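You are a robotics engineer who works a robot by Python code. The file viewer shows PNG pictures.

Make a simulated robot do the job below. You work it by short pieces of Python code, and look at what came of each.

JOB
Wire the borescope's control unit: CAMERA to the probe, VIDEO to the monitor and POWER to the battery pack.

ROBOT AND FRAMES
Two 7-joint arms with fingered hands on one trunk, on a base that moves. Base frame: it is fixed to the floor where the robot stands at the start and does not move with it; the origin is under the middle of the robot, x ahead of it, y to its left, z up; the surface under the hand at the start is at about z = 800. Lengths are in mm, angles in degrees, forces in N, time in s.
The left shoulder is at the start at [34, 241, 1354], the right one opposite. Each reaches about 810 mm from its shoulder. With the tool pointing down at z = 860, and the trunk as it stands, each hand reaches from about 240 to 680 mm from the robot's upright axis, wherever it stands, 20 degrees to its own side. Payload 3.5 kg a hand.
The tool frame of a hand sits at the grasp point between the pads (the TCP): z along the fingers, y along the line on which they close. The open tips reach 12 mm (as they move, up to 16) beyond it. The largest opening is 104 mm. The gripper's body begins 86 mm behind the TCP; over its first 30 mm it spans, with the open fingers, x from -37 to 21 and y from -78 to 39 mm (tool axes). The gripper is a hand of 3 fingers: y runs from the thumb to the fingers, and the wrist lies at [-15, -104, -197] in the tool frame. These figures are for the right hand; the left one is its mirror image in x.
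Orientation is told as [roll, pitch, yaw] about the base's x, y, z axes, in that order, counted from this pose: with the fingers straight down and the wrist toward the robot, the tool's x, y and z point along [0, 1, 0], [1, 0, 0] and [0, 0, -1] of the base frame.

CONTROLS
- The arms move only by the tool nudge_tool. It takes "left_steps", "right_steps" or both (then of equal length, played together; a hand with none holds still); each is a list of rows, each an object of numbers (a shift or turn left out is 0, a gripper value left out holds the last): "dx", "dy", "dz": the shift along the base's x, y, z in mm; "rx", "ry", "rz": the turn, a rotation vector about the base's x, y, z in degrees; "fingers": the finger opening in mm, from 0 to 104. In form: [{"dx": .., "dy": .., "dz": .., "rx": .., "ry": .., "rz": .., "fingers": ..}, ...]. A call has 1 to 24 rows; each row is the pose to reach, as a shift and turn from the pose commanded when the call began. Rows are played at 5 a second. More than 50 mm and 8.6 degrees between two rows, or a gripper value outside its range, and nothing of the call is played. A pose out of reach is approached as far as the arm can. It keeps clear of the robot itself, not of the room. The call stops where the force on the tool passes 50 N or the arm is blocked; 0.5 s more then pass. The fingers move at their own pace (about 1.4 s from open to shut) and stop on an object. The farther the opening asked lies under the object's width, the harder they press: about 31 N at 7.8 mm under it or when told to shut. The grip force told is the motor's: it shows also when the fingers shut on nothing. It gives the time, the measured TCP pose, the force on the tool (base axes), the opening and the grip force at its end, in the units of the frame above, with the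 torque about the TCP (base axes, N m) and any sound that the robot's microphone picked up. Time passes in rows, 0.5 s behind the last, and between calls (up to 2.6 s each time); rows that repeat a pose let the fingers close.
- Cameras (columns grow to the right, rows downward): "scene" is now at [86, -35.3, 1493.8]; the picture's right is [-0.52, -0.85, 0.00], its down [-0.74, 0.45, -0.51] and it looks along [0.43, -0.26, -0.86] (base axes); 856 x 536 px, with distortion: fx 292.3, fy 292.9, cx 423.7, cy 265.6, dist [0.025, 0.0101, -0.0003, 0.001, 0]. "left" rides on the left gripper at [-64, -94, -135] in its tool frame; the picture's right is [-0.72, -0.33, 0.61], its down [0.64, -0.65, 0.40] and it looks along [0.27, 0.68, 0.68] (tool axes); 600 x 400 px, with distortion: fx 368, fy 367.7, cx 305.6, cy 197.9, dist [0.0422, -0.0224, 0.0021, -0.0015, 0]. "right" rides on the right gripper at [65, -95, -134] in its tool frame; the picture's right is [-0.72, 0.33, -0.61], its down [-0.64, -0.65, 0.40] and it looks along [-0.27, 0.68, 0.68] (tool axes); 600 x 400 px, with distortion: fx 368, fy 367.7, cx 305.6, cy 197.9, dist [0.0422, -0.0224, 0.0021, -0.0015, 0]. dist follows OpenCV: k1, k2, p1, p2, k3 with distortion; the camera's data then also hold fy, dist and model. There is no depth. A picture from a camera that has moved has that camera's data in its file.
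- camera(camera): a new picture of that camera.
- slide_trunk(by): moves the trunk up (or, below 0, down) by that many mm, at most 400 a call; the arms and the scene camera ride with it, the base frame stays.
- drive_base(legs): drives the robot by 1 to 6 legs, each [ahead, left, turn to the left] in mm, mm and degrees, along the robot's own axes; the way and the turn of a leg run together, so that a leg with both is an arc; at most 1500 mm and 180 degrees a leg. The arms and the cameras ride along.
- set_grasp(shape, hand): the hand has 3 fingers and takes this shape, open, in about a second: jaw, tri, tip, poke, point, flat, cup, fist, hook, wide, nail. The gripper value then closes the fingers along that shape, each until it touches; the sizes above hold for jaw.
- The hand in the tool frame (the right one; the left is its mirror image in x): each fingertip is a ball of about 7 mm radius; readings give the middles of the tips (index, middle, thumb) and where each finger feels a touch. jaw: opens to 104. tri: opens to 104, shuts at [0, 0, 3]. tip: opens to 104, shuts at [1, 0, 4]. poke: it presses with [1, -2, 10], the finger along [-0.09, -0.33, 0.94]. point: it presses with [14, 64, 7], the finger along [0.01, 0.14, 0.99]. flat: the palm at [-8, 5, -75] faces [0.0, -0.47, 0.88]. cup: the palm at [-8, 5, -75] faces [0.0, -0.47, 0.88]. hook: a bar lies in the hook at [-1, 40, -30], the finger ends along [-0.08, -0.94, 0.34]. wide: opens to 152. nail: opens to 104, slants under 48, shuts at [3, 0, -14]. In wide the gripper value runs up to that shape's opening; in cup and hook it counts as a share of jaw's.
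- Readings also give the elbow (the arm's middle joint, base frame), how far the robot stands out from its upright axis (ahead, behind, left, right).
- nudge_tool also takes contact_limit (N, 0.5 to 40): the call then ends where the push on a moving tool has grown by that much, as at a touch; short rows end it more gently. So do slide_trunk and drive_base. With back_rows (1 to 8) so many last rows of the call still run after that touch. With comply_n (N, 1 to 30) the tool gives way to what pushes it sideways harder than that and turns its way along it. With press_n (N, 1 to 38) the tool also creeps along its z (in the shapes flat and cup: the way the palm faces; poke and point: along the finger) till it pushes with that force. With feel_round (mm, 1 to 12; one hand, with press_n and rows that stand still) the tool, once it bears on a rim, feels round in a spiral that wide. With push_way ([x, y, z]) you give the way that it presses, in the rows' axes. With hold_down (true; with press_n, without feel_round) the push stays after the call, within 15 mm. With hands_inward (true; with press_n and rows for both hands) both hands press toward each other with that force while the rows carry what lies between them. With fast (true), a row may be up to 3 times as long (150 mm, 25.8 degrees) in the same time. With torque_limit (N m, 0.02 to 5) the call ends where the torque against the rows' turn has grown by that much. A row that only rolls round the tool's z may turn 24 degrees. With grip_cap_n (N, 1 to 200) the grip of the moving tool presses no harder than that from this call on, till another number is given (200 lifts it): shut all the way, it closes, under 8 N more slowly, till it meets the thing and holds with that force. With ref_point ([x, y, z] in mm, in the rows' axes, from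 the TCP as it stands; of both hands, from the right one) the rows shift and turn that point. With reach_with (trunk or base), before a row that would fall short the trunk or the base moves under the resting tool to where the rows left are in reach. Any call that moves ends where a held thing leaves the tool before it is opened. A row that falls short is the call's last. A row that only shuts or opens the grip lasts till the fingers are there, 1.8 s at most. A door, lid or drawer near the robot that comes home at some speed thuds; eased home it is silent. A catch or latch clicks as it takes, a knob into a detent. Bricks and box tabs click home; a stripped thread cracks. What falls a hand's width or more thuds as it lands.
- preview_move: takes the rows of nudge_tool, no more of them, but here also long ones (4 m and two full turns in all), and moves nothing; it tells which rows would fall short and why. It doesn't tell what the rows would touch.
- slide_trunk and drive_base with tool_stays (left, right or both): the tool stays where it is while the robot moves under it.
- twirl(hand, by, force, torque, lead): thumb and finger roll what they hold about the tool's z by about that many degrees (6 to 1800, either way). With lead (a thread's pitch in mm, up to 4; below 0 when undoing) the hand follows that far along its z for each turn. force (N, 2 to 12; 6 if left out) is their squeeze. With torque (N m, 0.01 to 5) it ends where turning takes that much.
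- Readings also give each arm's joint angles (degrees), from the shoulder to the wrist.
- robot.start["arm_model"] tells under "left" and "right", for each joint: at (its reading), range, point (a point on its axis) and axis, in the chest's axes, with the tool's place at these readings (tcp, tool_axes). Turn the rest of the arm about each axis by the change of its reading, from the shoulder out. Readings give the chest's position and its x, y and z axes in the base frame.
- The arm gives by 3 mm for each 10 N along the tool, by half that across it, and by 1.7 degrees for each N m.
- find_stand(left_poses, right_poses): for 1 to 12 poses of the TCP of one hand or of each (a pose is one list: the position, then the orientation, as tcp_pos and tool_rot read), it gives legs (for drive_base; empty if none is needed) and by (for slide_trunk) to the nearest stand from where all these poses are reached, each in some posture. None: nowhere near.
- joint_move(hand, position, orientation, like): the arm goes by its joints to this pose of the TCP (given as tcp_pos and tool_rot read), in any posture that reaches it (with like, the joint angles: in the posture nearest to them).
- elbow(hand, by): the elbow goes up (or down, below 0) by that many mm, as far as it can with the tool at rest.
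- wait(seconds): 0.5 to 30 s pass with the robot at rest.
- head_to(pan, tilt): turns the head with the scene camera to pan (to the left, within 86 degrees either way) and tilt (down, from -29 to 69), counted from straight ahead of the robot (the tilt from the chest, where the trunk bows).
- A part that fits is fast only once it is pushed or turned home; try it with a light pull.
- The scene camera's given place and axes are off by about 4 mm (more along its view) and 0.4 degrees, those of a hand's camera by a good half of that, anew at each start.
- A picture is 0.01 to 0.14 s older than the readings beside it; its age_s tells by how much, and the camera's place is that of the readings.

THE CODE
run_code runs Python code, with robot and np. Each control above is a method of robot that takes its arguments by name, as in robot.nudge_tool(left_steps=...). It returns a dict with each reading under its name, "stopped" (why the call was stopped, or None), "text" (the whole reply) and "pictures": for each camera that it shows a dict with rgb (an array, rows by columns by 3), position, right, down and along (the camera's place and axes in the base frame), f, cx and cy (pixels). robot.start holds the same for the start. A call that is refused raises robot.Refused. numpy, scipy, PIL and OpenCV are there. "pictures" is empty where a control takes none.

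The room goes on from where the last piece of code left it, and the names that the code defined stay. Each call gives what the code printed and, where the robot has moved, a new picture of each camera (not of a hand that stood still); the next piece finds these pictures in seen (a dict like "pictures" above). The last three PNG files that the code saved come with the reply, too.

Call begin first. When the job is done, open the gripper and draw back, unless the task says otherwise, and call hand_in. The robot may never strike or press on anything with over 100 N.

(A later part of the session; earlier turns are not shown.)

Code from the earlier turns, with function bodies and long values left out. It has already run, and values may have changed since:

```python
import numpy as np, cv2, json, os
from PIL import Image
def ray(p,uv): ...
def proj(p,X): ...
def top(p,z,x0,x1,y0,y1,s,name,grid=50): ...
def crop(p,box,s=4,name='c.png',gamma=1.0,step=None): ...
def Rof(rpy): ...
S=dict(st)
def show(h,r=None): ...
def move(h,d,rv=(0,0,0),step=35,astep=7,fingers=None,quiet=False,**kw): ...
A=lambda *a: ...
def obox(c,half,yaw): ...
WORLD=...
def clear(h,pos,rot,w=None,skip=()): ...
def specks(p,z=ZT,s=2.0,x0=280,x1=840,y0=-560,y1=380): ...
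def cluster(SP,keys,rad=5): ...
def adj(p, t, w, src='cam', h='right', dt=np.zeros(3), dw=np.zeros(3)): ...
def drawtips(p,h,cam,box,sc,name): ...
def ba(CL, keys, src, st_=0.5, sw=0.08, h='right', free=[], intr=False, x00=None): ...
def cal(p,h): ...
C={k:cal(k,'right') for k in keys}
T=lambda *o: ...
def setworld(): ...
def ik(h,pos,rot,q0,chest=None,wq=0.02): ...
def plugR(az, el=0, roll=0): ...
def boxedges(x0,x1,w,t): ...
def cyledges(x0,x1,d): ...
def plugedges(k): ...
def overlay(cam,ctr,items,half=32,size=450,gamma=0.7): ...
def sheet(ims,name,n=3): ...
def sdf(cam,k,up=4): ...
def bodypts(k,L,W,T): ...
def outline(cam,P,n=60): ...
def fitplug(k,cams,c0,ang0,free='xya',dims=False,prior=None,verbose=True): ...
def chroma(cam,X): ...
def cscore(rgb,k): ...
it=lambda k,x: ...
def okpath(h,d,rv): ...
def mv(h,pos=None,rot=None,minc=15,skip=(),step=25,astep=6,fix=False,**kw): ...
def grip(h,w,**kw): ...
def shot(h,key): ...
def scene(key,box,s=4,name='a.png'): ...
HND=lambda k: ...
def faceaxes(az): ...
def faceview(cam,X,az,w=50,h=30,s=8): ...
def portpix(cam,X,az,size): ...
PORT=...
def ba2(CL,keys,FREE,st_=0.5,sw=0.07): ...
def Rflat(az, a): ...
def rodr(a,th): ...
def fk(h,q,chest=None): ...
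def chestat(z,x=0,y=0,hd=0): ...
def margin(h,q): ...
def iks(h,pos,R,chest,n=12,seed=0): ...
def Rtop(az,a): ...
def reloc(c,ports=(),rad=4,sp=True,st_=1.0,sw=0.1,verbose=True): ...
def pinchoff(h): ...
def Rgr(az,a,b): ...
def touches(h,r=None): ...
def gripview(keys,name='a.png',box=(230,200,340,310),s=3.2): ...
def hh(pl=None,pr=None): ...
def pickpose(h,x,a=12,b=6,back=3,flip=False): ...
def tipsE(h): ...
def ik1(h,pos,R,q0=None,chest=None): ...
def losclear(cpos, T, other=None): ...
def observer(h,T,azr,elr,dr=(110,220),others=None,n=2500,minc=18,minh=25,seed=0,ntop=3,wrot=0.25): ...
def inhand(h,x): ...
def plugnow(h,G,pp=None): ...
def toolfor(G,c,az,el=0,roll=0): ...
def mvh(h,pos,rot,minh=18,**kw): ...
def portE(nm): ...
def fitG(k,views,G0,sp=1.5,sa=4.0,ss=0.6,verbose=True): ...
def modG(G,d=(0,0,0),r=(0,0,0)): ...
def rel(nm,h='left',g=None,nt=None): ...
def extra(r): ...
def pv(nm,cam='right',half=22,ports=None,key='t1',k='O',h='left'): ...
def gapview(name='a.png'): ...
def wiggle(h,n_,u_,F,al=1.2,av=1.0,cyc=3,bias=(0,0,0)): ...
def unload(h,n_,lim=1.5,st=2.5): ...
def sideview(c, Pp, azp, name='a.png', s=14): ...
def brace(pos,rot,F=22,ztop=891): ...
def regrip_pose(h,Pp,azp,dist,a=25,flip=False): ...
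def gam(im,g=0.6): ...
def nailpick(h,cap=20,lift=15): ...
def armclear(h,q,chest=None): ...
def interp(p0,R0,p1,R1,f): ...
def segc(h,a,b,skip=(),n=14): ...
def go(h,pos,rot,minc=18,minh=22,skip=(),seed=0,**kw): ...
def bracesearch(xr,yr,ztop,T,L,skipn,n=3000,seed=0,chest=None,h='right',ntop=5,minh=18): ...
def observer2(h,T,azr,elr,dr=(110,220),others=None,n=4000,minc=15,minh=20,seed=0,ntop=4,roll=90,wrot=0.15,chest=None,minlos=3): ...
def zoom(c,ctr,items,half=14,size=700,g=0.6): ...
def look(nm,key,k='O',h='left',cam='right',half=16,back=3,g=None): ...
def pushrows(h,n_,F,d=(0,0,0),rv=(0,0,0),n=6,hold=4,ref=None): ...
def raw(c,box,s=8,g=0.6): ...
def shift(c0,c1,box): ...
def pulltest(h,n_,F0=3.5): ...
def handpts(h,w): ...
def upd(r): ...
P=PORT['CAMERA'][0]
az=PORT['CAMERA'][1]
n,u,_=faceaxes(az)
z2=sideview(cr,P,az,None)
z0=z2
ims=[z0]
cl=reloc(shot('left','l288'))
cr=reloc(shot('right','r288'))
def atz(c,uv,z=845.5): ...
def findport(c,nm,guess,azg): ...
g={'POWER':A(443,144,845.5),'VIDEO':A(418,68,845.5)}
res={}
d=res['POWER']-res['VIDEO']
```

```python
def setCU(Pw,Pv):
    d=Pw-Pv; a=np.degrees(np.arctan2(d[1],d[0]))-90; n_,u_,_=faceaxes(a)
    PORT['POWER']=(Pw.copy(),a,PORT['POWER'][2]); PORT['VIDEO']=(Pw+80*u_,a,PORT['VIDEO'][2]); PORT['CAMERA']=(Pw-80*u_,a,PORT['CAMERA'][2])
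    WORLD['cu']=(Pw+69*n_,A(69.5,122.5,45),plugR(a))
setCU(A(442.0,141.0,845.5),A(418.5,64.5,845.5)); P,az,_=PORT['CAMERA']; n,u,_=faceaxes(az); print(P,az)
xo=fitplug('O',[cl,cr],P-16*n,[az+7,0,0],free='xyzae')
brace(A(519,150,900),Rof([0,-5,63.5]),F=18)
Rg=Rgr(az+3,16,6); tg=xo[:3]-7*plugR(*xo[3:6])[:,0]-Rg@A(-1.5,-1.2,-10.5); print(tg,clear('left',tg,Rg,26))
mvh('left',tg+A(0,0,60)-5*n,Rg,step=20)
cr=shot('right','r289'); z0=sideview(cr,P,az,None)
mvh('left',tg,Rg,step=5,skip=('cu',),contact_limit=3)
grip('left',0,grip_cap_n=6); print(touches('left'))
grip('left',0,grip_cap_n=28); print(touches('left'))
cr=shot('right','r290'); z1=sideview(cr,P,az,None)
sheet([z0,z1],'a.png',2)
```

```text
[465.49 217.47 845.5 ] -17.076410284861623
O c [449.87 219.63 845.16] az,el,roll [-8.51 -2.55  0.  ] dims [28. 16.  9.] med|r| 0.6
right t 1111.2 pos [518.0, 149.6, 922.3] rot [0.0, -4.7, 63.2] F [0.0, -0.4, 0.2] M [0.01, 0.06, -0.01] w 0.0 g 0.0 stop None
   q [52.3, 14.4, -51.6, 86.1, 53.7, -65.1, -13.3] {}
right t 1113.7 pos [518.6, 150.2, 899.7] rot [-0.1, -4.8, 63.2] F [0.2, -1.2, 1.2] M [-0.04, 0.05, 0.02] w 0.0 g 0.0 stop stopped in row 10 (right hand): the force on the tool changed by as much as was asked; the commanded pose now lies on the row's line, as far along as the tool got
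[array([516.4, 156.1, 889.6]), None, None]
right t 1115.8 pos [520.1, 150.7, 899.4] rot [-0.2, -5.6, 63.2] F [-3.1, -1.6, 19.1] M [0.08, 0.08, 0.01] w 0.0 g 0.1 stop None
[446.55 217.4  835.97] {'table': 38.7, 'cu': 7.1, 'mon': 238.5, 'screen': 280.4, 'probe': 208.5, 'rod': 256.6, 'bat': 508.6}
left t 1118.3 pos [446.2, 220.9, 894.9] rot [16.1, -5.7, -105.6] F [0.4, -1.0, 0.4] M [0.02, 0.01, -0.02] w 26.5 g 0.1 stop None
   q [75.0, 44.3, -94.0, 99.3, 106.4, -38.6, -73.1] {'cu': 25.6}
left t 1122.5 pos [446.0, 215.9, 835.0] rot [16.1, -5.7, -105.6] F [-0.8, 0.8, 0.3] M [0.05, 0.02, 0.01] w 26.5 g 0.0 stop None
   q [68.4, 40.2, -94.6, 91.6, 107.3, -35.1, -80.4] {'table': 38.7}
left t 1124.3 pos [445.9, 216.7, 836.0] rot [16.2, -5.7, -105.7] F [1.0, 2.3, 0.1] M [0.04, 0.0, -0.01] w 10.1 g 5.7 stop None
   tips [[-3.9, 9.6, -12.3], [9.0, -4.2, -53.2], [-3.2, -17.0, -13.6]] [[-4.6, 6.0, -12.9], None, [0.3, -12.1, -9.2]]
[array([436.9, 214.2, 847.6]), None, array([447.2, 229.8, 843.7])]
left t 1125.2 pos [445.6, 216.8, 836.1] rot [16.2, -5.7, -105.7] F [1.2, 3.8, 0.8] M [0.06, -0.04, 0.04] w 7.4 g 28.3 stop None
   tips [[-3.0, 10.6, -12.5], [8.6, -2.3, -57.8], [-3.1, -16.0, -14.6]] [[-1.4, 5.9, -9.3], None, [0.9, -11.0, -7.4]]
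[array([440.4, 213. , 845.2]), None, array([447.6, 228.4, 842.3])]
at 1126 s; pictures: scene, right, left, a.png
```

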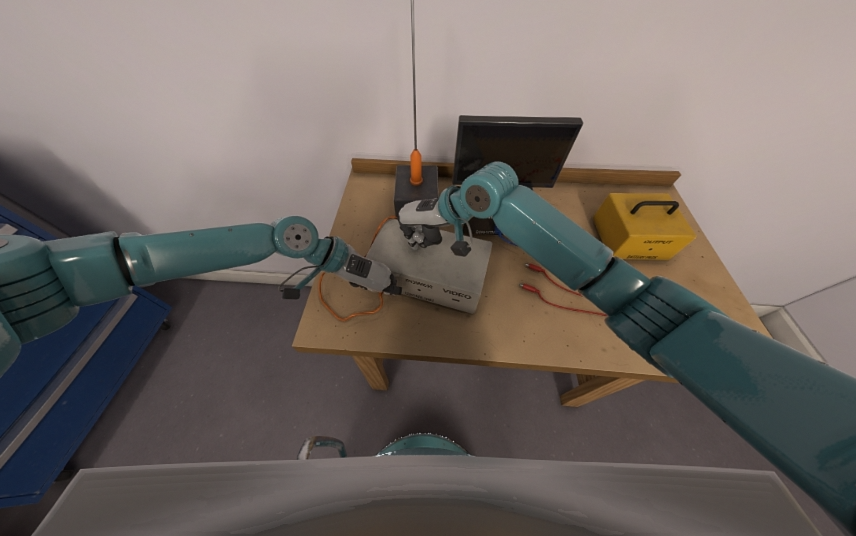

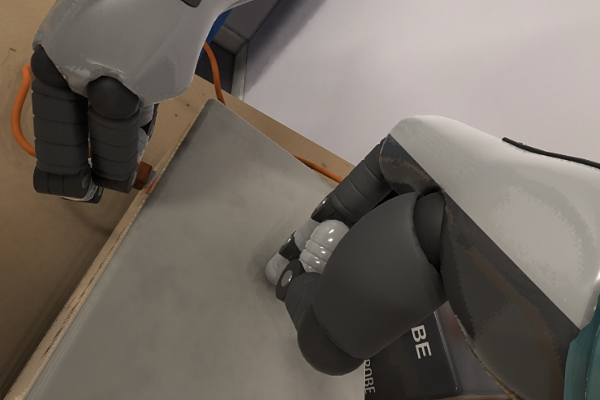

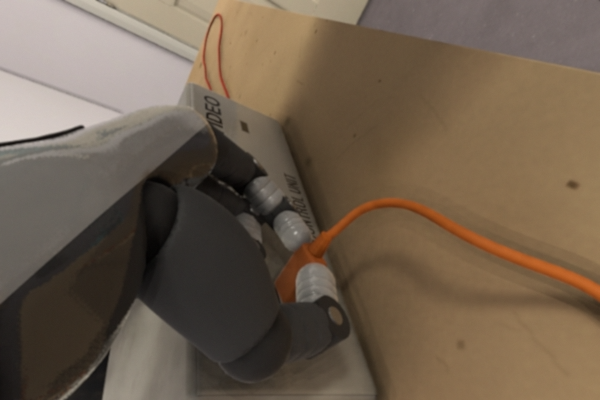

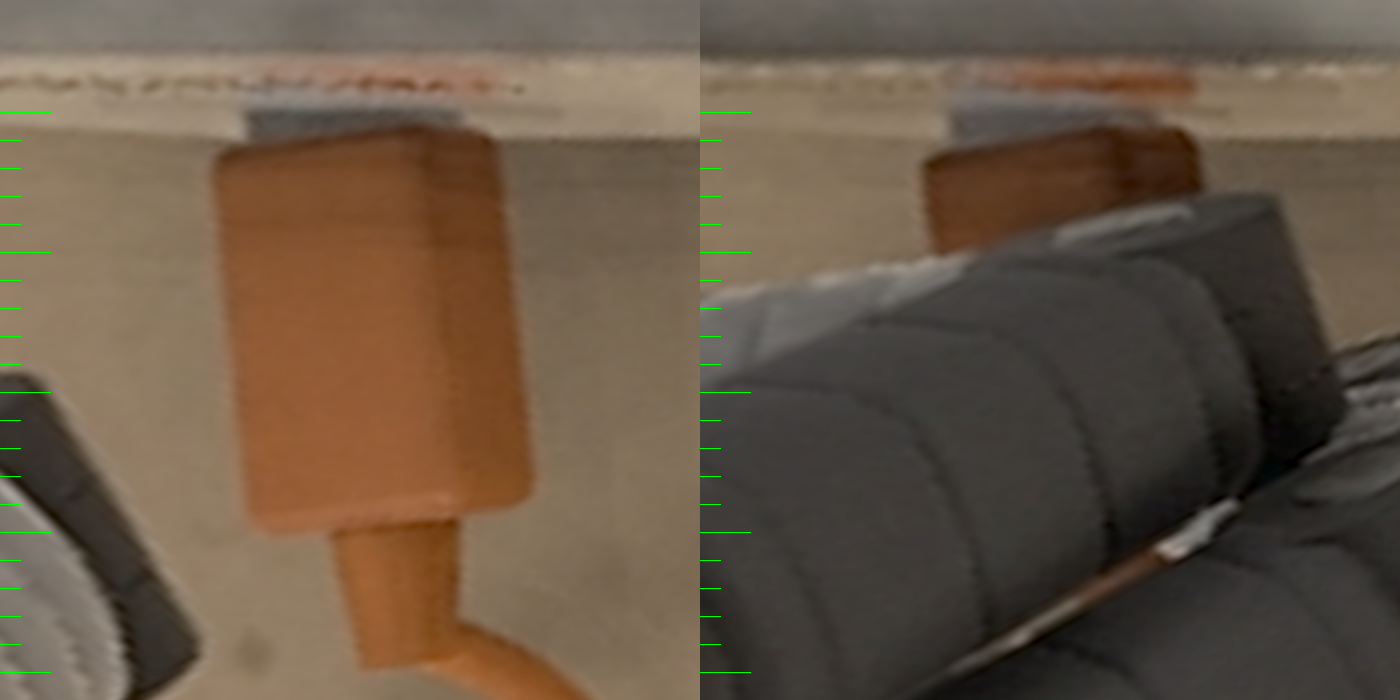

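```python
r=pushrows('left',n,6,d=-5*u,rv=(0,0,-3),n=8,ref=(-1,-2,-9)); print(touches('left'),np.array(S['left_wrist_force'])@u)
cr=shot('right','r291'); z0=sideview(cr,P,az,None)
r=wiggle('left',n,u,13,al=1.0,av=0.9,cyc=3); print(touches('left'),np.array(S['left_wrist_force'])@u)
cr=shot('right','r292'); z1=sideview(cr,P,az,None)
sheet([z0,z1],'a.png',2)
```

```text
left t 1128.7 pos [446.1, 220.4, 836.2] rot [16.0, -5.6, -109.0] F [-6.4, 0.6, 0.4] M [0.04, -0.06, -0.02] w 7.1 g 27.4 stop None
   | stops so far: 1
[array([442.3, 216.2, 844.9]), None, array([447.4, 231.4, 842.9])] 1.3057910135138533
left t 1134.1 pos [448.9, 219.5, 836.8] rot [15.9, -5.6, -108.9] F [-11.1, 6.3, 1.0] M [-0.01, -0.05, 0.07] w 6.6 g 28.3 stop None
   | stops so far: 1
[array([445.4, 215.6, 845.5]), None, array([450.2, 230.1, 843.7])] -2.7627788812240444
at 1135 s; pictures: scene, right, left, a.png
```

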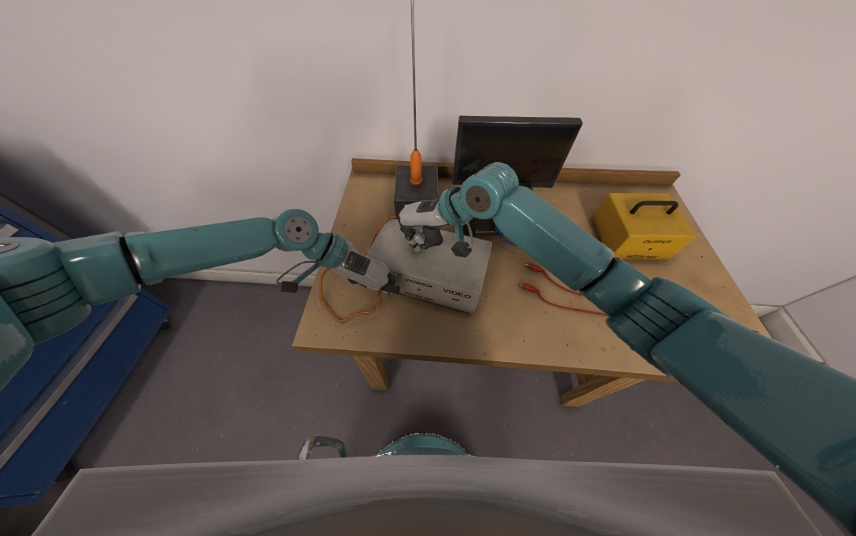

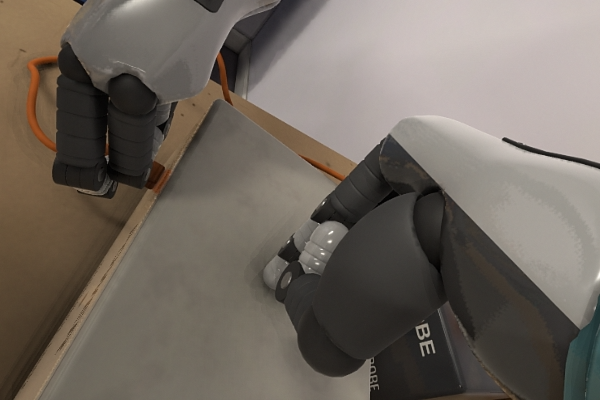

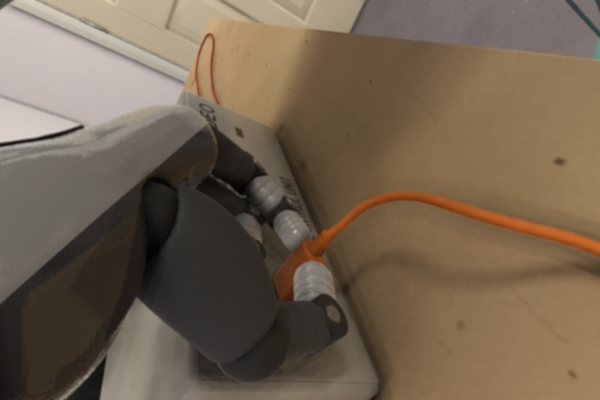

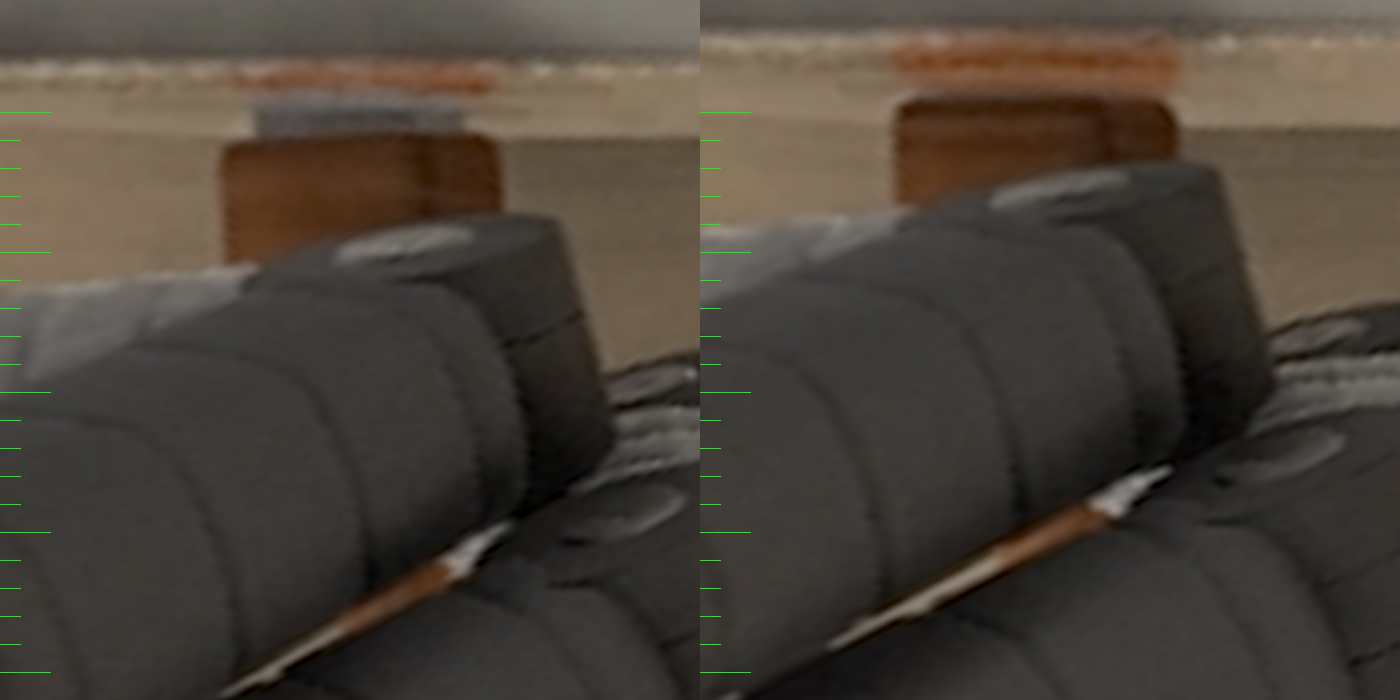

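```python
r=wiggle('left',n,u,14,al=0.8,av=0.8,cyc=2,bias=-0.4*u); print(np.array(S['left_wrist_force'])@u)
r=pushrows('left',n,3,n=4,hold=6); print(np.array(S['left_wrist_force'])@u)
grip('left',26); move('left',-4*n+A(0,0,60),step=6,contact_limit=4)
cr=shot('right','r293'); sideview(cr,P,az,'a.png')
```

```text
left t 1138.0 pos [449.2, 220.0, 836.6] rot [15.8, -5.7, -108.9] F [-11.8, 5.3, -0.5] M [-0.03, -0.07, 0.04] w 6.8 g 28.5 stop None
   | stops so far: 1
-1.6013121376248804
left t 1140.2 pos [448.3, 221.8, 836.0] rot [16.1, -5.7, -108.7] F [-1.9, 2.9, 0.7] M [-0.06, 0.01, 0.15] w 6.3 g 27.6 stop None
   | stops so far: 1
-2.214221699470379
left t 1142.0 pos [449.9, 221.1, 837.3] rot [16.1, -5.6, -108.8] F [-1.2, 0.4, -0.6] M [0.0, -0.01, 0.02] w 27.0 g 0.0 stop None
   tips [[-1.5, 21.1, -14.0], [8.9, -3.9, -48.9], [-2.3, -21.6, -15.1]] None
left t 1145.0 pos [445.1, 222.2, 896.4] rot [16.1, -5.6, -108.8] F [-0.1, -0.2, 0.0] M [0.01, -0.01, -0.02] w 25.9 g 0.0 stop None
at 1145 s; pictures: scene, right, left, a.png
```

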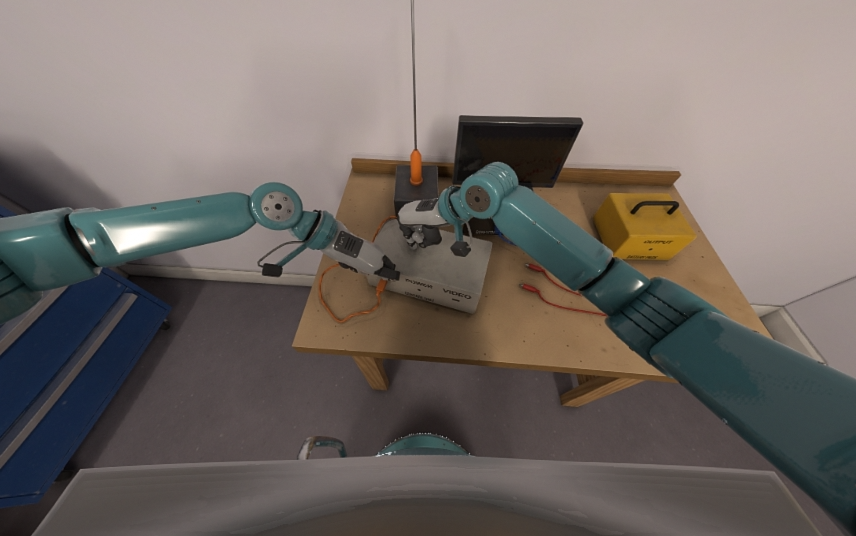

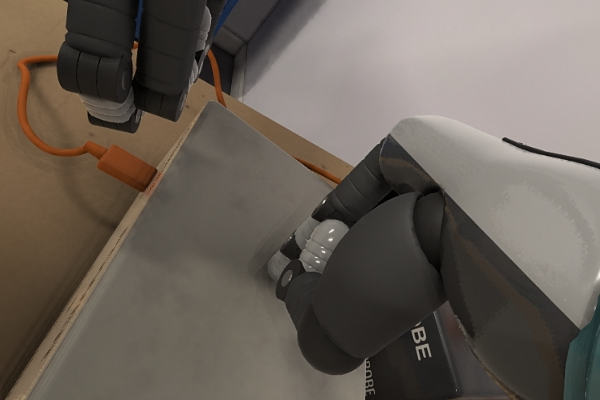

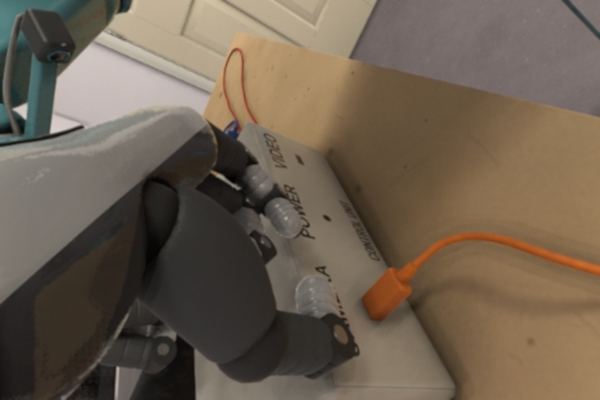

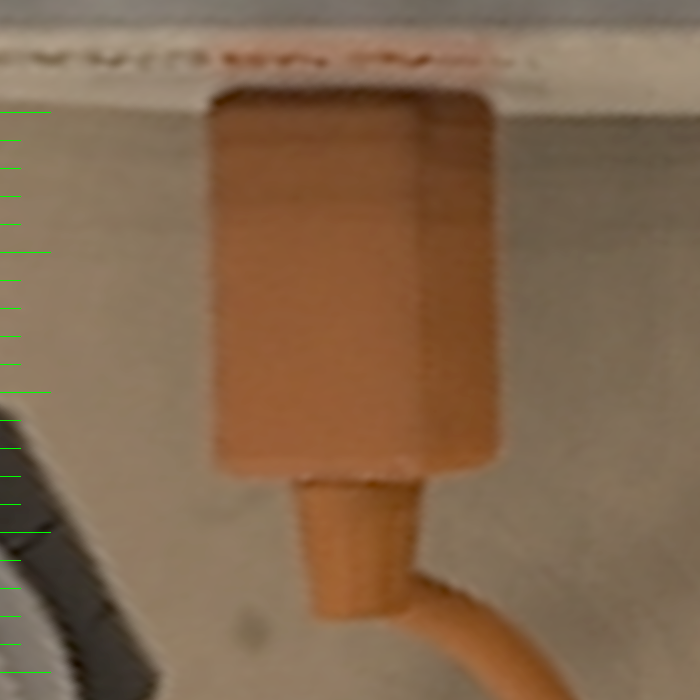

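```python
move('right',[0,0,45],step=8)
go('left',A(440,280,1000),Rof([10,-3,-80]))
go('right',A(480,40,1000),Rof([-10,-15,55]))
cl=reloc(shot('left','l294')); cr=reloc(shot('right','r294'))
o={k:[findport(c,k,PORT[k][0],-17)[0] for c in (cl,cr)] for k in ('POWER','VIDEO')}; print(o)
r=upd(robot.drive_base(legs=[[70,-62,-0.4]])); print(r['stopped'],r['robot x, y, heading'])
r=upd(robot.slide_trunk(by=-85,tool_stays='both')); print(r['stopped'],r['chest position']); show('left'); show('right')
```

```text
right t 1147.1 pos [519.8, 151.6, 933.9] rot [0.0, -4.8, 63.1] F [-0.5, 0.1, 0.1] M [0.05, 0.01, 0.02] w 0.0 g 0.0 stop None
left t 1148.6 pos [440.1, 278.2, 1000.7] rot [10.1, -3.2, -79.8] F [-1.1, 0.9, -0.4] M [0.02, 0.0, -0.01] w 25.9 g 0.0 stop None
   q [89.2, 58.7, -92.9, 118.3, 90.8, -43.5, -26.9] {'cu': 21.1}
right t 1150.3 pos [478.7, 37.6, 1000.6] rot [-9.9, -15.1, 55.4] F [0.3, 0.2, 0.0] M [-0.03, 0.04, -0.04] w 0.0 g 0.1 stop None
   q [40.8, 37.8, -39.9, 122.7, 46.2, -65.1, 0.7] {'cu': 31.4}
reloc n 6 shift [-0.37 -0.11 -0.11] turn [-0.    0.02  0.02] rms px 0.05
reloc n 3 shift [-0.02 -0.4  -0.44] turn [-0.06  0.    0.01] rms px 0.08
{'POWER': [array([442.15, 140.69, 845.5 ]), array([442.19, 140.7 , 845.5 ])], 'VIDEO': [array([418.66,  64.49, 845.5 ]), array([418.11,  68.91, 845.5 ])]}
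None [68.2, 69.4, 0.0]
None [131.5, 66.6, 1164.9]
left t 1155.0 pos [510.5, 213.6, 1001.6] rot [10.1, -3.2, -80.4] F [-0.3, 0.2, 0.4] M [0.0, -0.02, -0.02] w 25.9 g 0.1 stop None
right t 1155.0 pos [545.9, -28.0, 1003.2] rot [-9.9, -14.9, 55.0] F [0.2, 0.4, -0.5] M [-0.04, 0.02, 0.04] w 0.0 g 0.0 stop None
at 1155 s; pictures: scene, right, left
```

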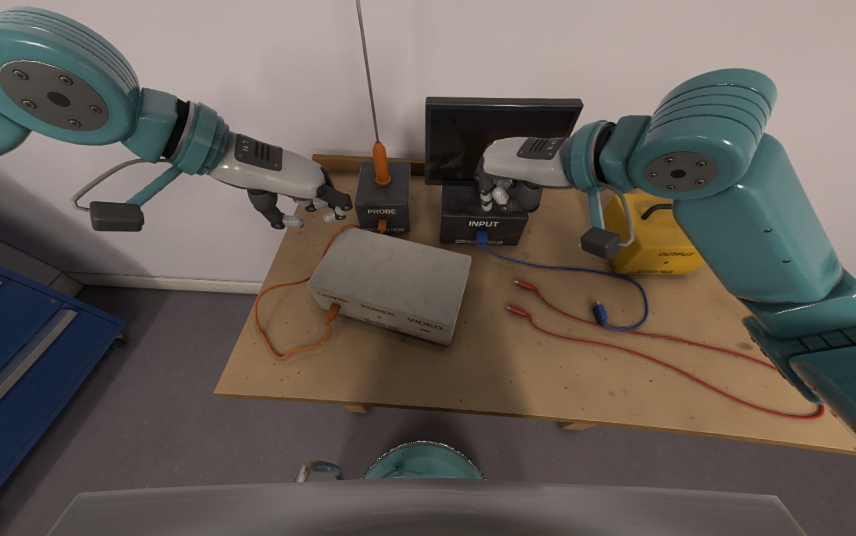

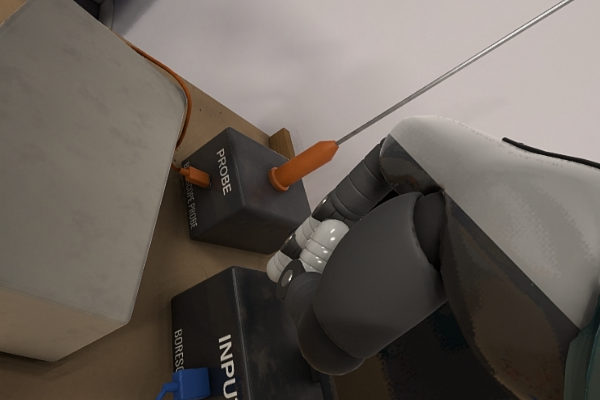

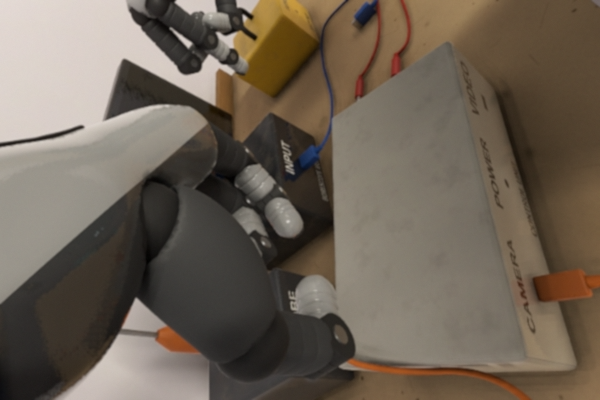

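```python
setCU(A(442.15,140.7,845.5),A(418.65,64.4,845.5))
Re=Rof([-69.1,-19.2,119.5]); Pp,azp,_=PORT['PROBE']; n_,u_,_=faceaxes(azp)
go('right',A(600,25,990),Re,step=15)
go('right',A(668,63,962),Re,step=10)
go('left',A(635,160,915),Rgr(azp,12,6),step=15)
cr=shot('right','r295'); cl=shot('left','l295')
xo=fitplug('O',[cl,cr],Pp-14*n_,[azp,0,0],free='xyzae'); print(xo[:3]+14.5*plugR(*xo[3:6])[:,0])
uv=proj(cr,Pp-10*n_)[0].astype(int); bx=(uv[0]-35,uv[1]-45,uv[0]+35,uv[1]+35)
sheet([raw(cr,bx,9)[:700,:630],overlay(cl,xo[:3],it('O',xo),half=30,size=700)[:,:630]],'a.png',2)
```

```text
right t 1157.8 pos [601.9, 25.3, 989.5] rot [-69.3, -19.6, 119.7] F [0.0, 0.5, -0.4] M [0.01, 0.01, -0.01] w 0.0 g 0.1 stop None
   q [44.3, 40.7, -42.0, 110.6, 106.4, -31.2, -111.4] {}
right t 1160.1 pos [668.2, 64.6, 960.9] rot [-69.0, -19.1, 119.6] F [0.6, -0.2, -0.9] M [0.01, 0.04, 0.03] w 0.0 g 0.0 stop None
   q [49.9, 26.3, -42.7, 90.1, 107.5, -37.1, -121.6] {'mon': 34.2, 'screen': 21.1}
left t 1163.3 pos [634.5, 159.6, 913.2] rot [12.2, -5.9, -91.9] F [0.1, -0.5, 0.1] M [0.0, 0.0, -0.03] w 25.9 g 0.1 stop None
   q [88.2, 38.2, -84.6, 85.8, 108.6, -50.9, -58.2] {'cu': 35.4, 'probe': 38.3}
O c [649.55 152.52 845.9 ] az,el,roll [-0.87 -2.63  0.  ] dims [28. 16.  9.] med|r| 0.46
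[664.03 152.3  845.24]
at 1164 s; pictures: scene, right, left, a.png
```

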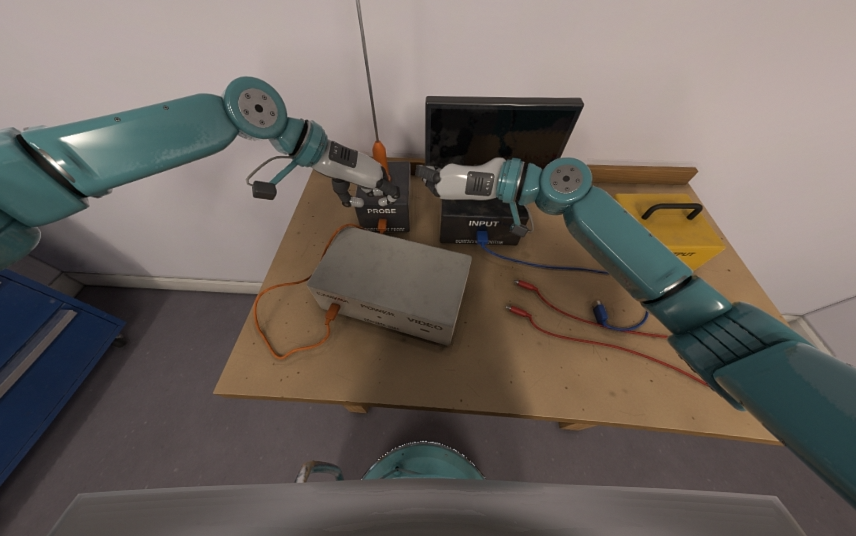

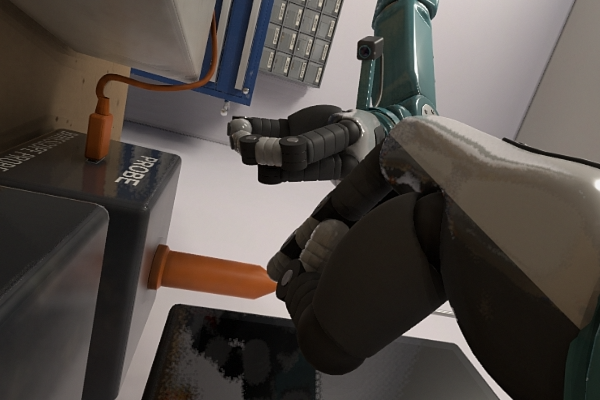

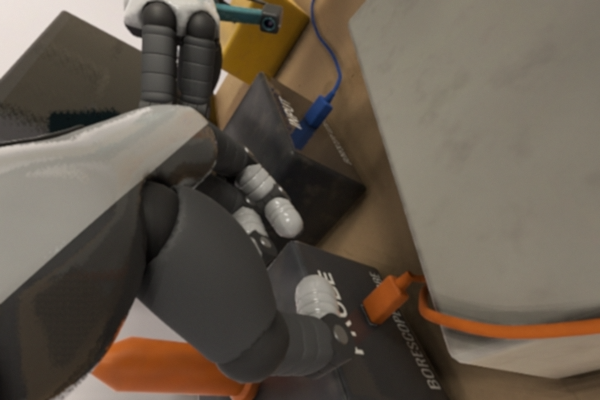

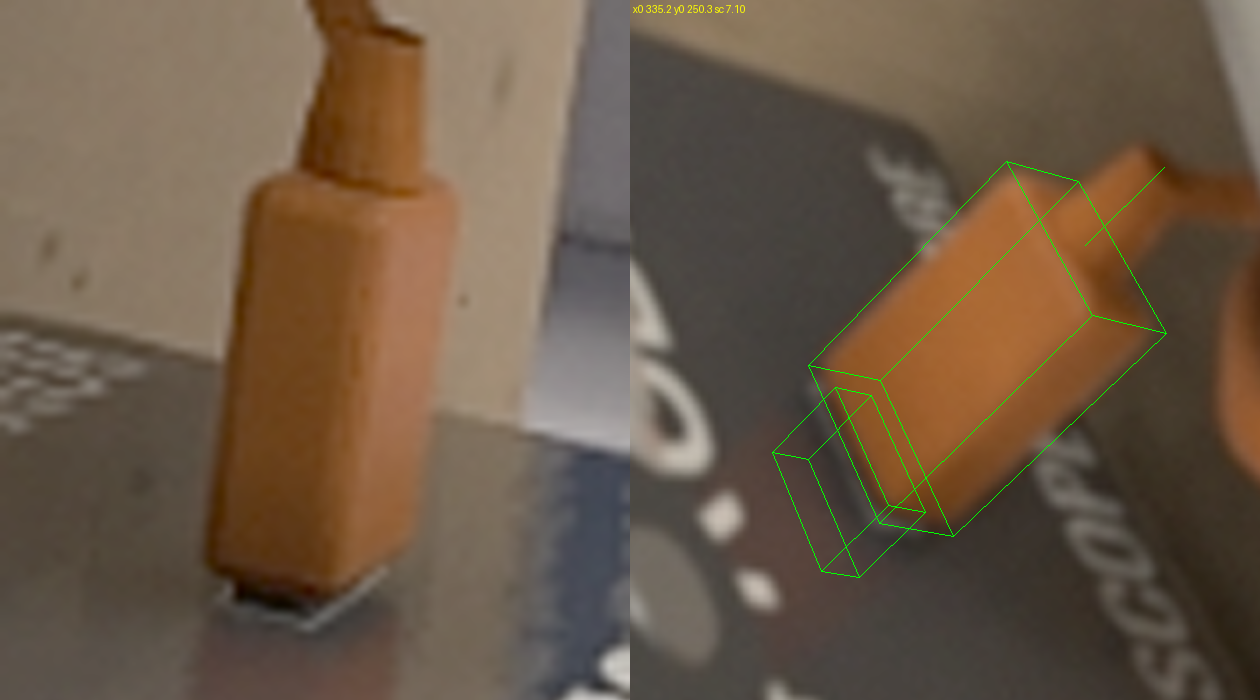

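```python
c0=cr; upd(robot.wait(seconds=25)); c1=shot('right','r296')
print(shift(c0,c1,(80,100,120,150)),shift(c0,c1,(110,140,180,200)))
sheet([raw(C['r252'],(uv[0]-38,uv[1]-47,uv[0]+22,uv[1]+33),8),raw(c0,(uv[0]-35,uv[1]-45,uv[0]+25,uv[1]+35),8),raw(c1,(uv[0]-35,uv[1]-45,uv[0]+25,uv[1]+35),8)],'a.png',3)
crop(c1,(60,0,260,170),6,'b.png',0.6)
```

```text
[-0.07  0.02] [ 0.  -0.1]
at 1190 s; pictures: scene, a.png, b.png
```

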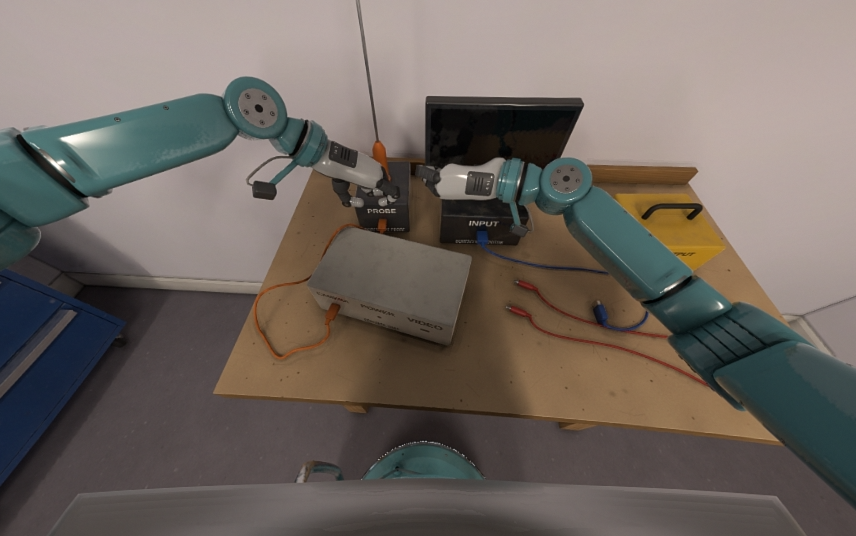

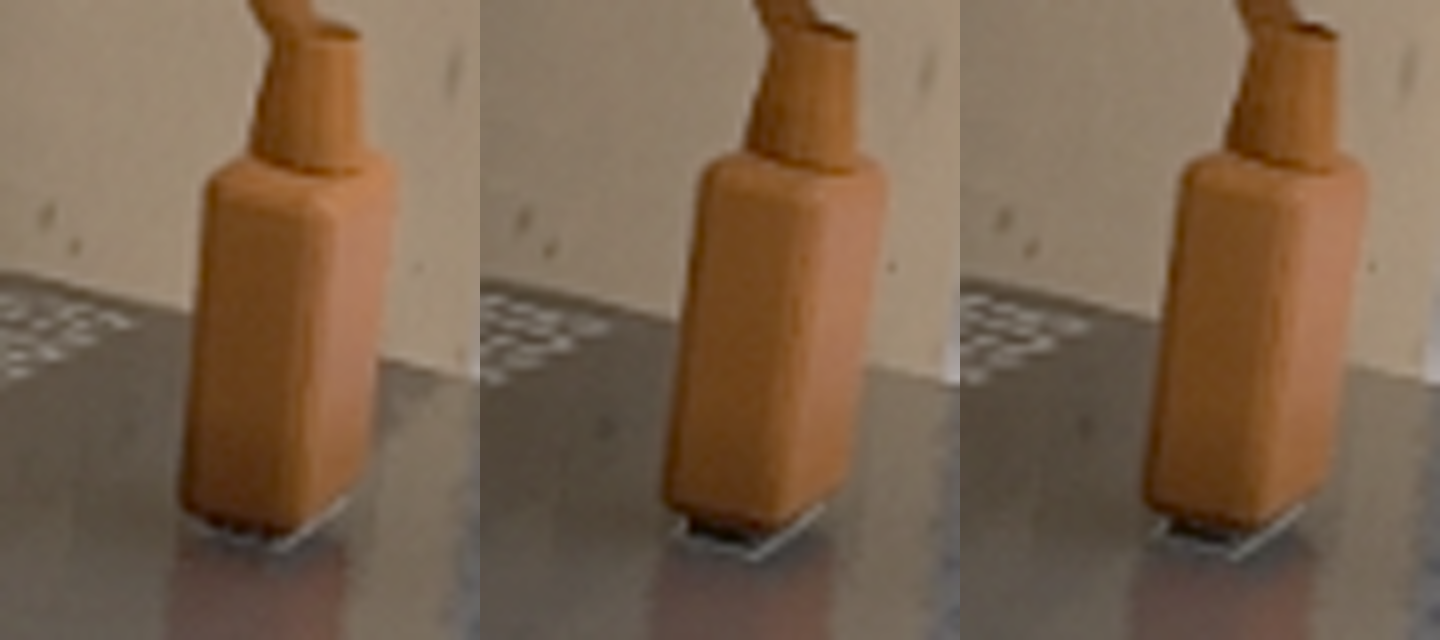

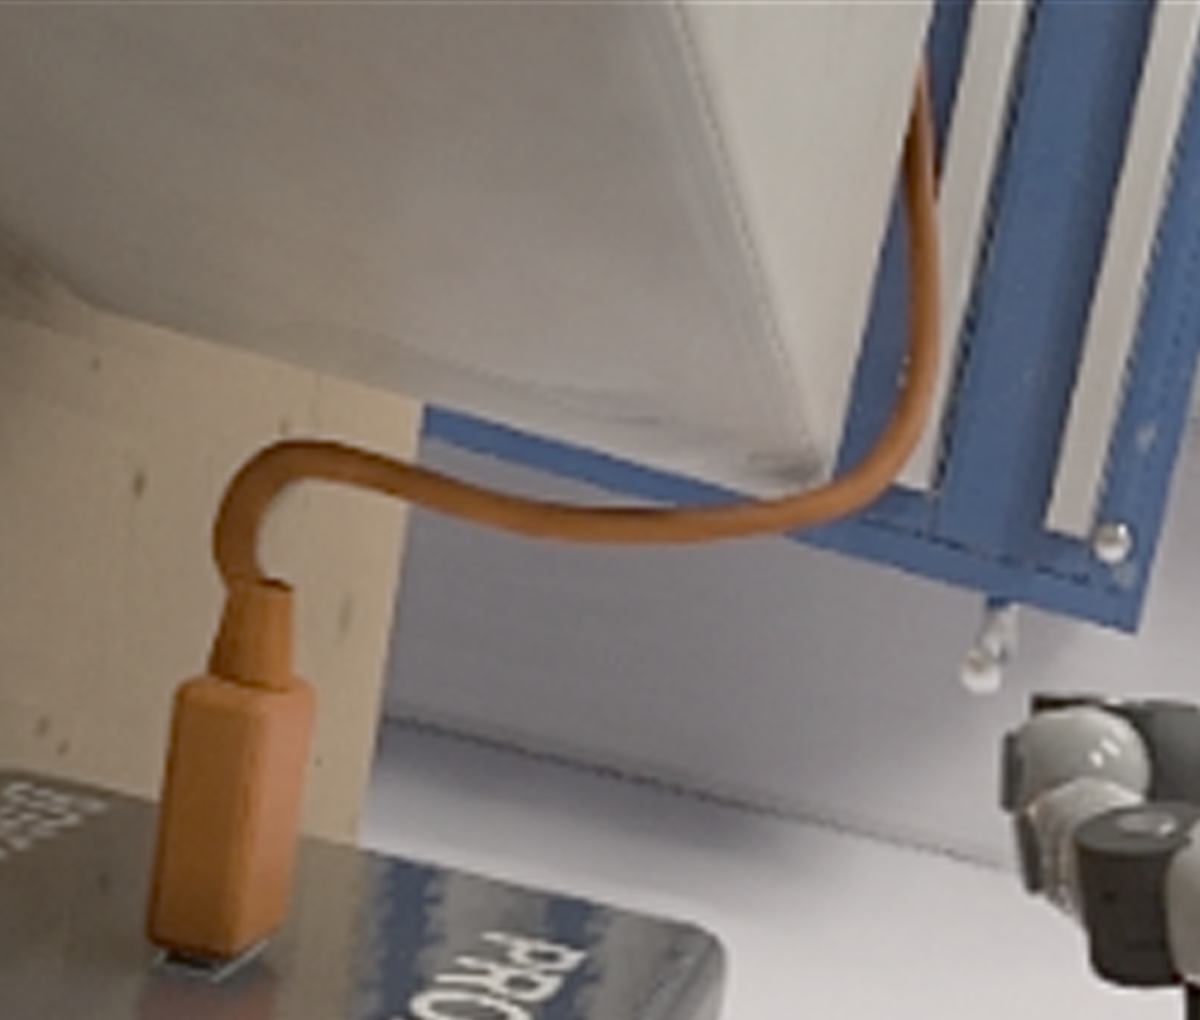

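```python
PORT['PROBE']=(A(664.3,152.3,845.5),-0.9,(13,5.5)); Pp,azp,_=PORT['PROBE']; n_,u_,_=faceaxes(azp)
for k in ('probe','rod'): WORLD[k]=(WORLD[k][0]+A(2,0,0),WORLD[k][1],WORLD[k][2])
Rg=Rgr(azp,12,5); tg=xo[:3]-6.5*plugR(*xo[3:6])[:,0]-Rg@A(-1.5,-1.2,-10.5); print(tg,clear('left',tg,Rg,26))
mvh('left',tg+A(2,0,50),Rg,step=8,skip=('cu','probe'),contact_limit=3)
mvh('left',tg,Rg,step=4,skip=('cu','probe'),contact_limit=3)
cr=shot('right','r297'); bx=(uv[0]-35,uv[1]-50,uv[0]+40,uv[1]+30); z0=raw(cr,bx,8)
grip('left',0,grip_cap_n=6); print(touches('left'))
grip('left',0,grip_cap_n=28); print(touches('left'))
cr=shot('right','r298'); z1=raw(cr,bx,8); show('left')
sheet([z0,z1],'a.png',2)
```

```text
[646.64 150.45 836.39] {'table': 39.8, 'cu': 10.9, 'mon': 67.1, 'screen': 62.7, 'probe': 5.9, 'rod': 46.3, 'bat': 419.3}
left t 1191.7 pos [648.6, 150.2, 885.1] rot [12.0, -4.9, -91.9] F [0.3, -0.3, -0.5] M [-0.02, 0.03, 0.04] w 25.9 g 0.1 stop None
   q [87.1, 33.8, -86.8, 79.5, 109.1, -49.4, -61.4] {}
left t 1194.7 pos [645.3, 152.1, 837.6] rot [12.0, -4.8, -91.8] F [0.2, 0.0, 1.3] M [0.0, -0.01, 0.02] w 25.9 g 0.1 stop None
   q [81.3, 32.7, -86.4, 76.5, 107.7, -46.5, -65.6] {'table': 39.8}
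left t 1196.6 pos [645.5, 152.1, 837.8] rot [12.0, -4.9, -91.8] F [0.6, 1.0, 0.0] M [-0.01, 0.0, -0.03] w 11.4 g 6.4 stop None
   tips [[-2.6, 12.1, -12.9], [9.0, -3.9, -50.8], [-2.4, -15.2, -14.3]] [[-1.6, 7.0, -10.5], None, [-0.9, -9.6, -10.3]]
[array([641.6, 146.1, 848.3]), None, array([642.8, 162.6, 846.8])]
left t 1197.3 pos [645.1, 151.7, 837.9] rot [12.1, -4.8, -91.9] F [1.4, -0.5, 0.8] M [0.03, -0.02, 0.01] w 9.4 g 28.0 stop None
   tips [[-2.6, 12.1, -12.9], [9.0, -2.4, -58.4], [-3.1, -14.4, -13.7]] [[-0.1, 6.7, -7.8], None, [-0.3, -9.7, -8.1]]
[array([643.2, 145.7, 846. ]), None, array([643.5, 162.1, 844.9])]
left t 1197.9 pos [645.1, 151.8, 838.1] rot [12.1, -4.8, -91.9] F [1.0, -0.1, 0.6] M [0.03, -0.01, 0.0] w 8.7 g 27.8 stop None
at 1198 s; pictures: scene, left, a.png
```

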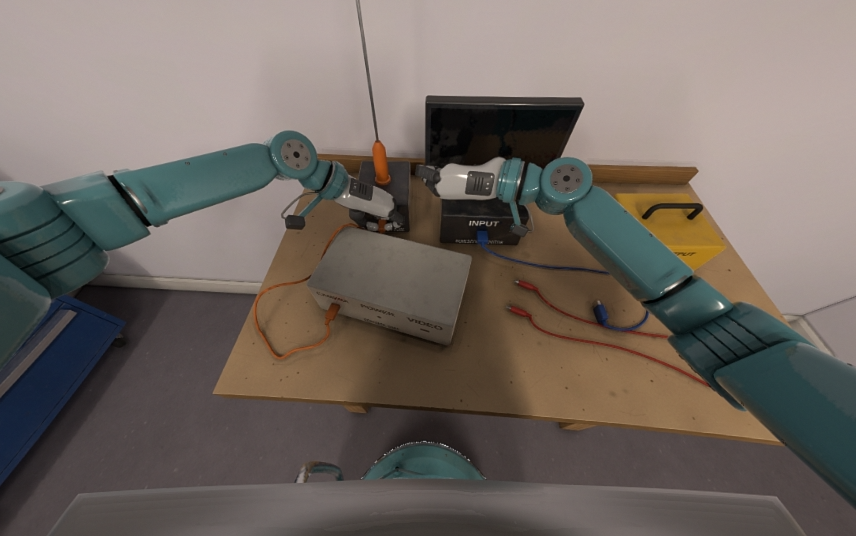

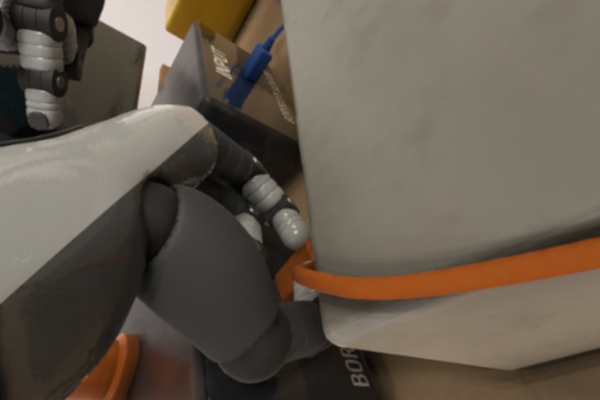

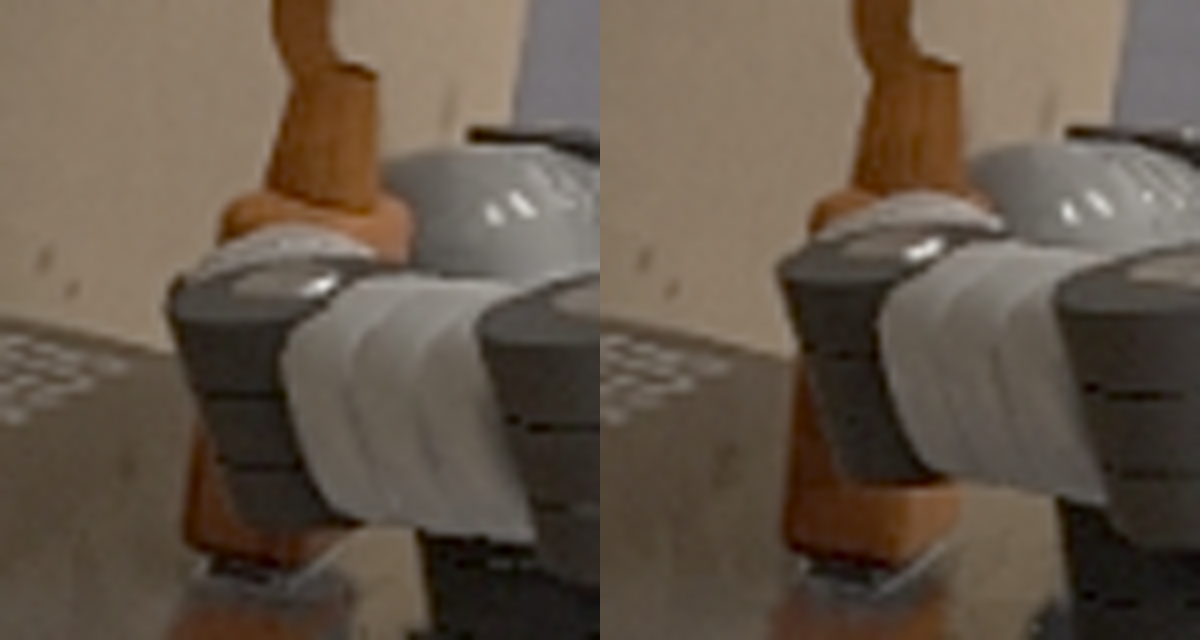

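```python
ims=[]
for i in range(2):
    r=wiggle('left',n_,u_,14,al=1.2,av=1.2,cyc=3); F=np.array(S['left_wrist_force']); print(touches('left'),F@u_,F[2])
    cr=shot('right','r299'); ims.append(raw(cr,bx,8)); print(shift(C['r298'],cr,(130,230,260,310)),shift(C['r298'],cr,(130,310,250,398)))
    if S['left_touch'][1] is not None: break
sheet(ims,'a.png',2)
```

```text
left t 1202.2 pos [650.1, 149.0, 836.0] rot [11.7, -4.8, -92.3] F [-13.9, 0.8, 3.0] M [0.05, -0.08, 0.01] w 8.5 g 28.5 stop None
   | heard: snap | stops so far: 1
[array([647.2, 143.8, 845.3]), None, array([647.5, 159.3, 842.4])] -0.5815695953510212 3.0
[-1.38  1.13] [-1.22 -0.19]
left t 1207.1 pos [650.3, 149.4, 836.2] rot [11.7, -4.9, -92.1] F [-14.9, 1.4, 3.5] M [0.03, -0.12, 0.14] w 8.4 g 27.7 stop None
   | stops so far: 1
[array([648.6, 144.5, 845.1]), None, array([647.6, 160.5, 842.3])] -1.1657882575281966 3.5
[-1.41  1.48] [-1.19 -0.52]
at 1208 s; pictures: scene, left, a.png
```

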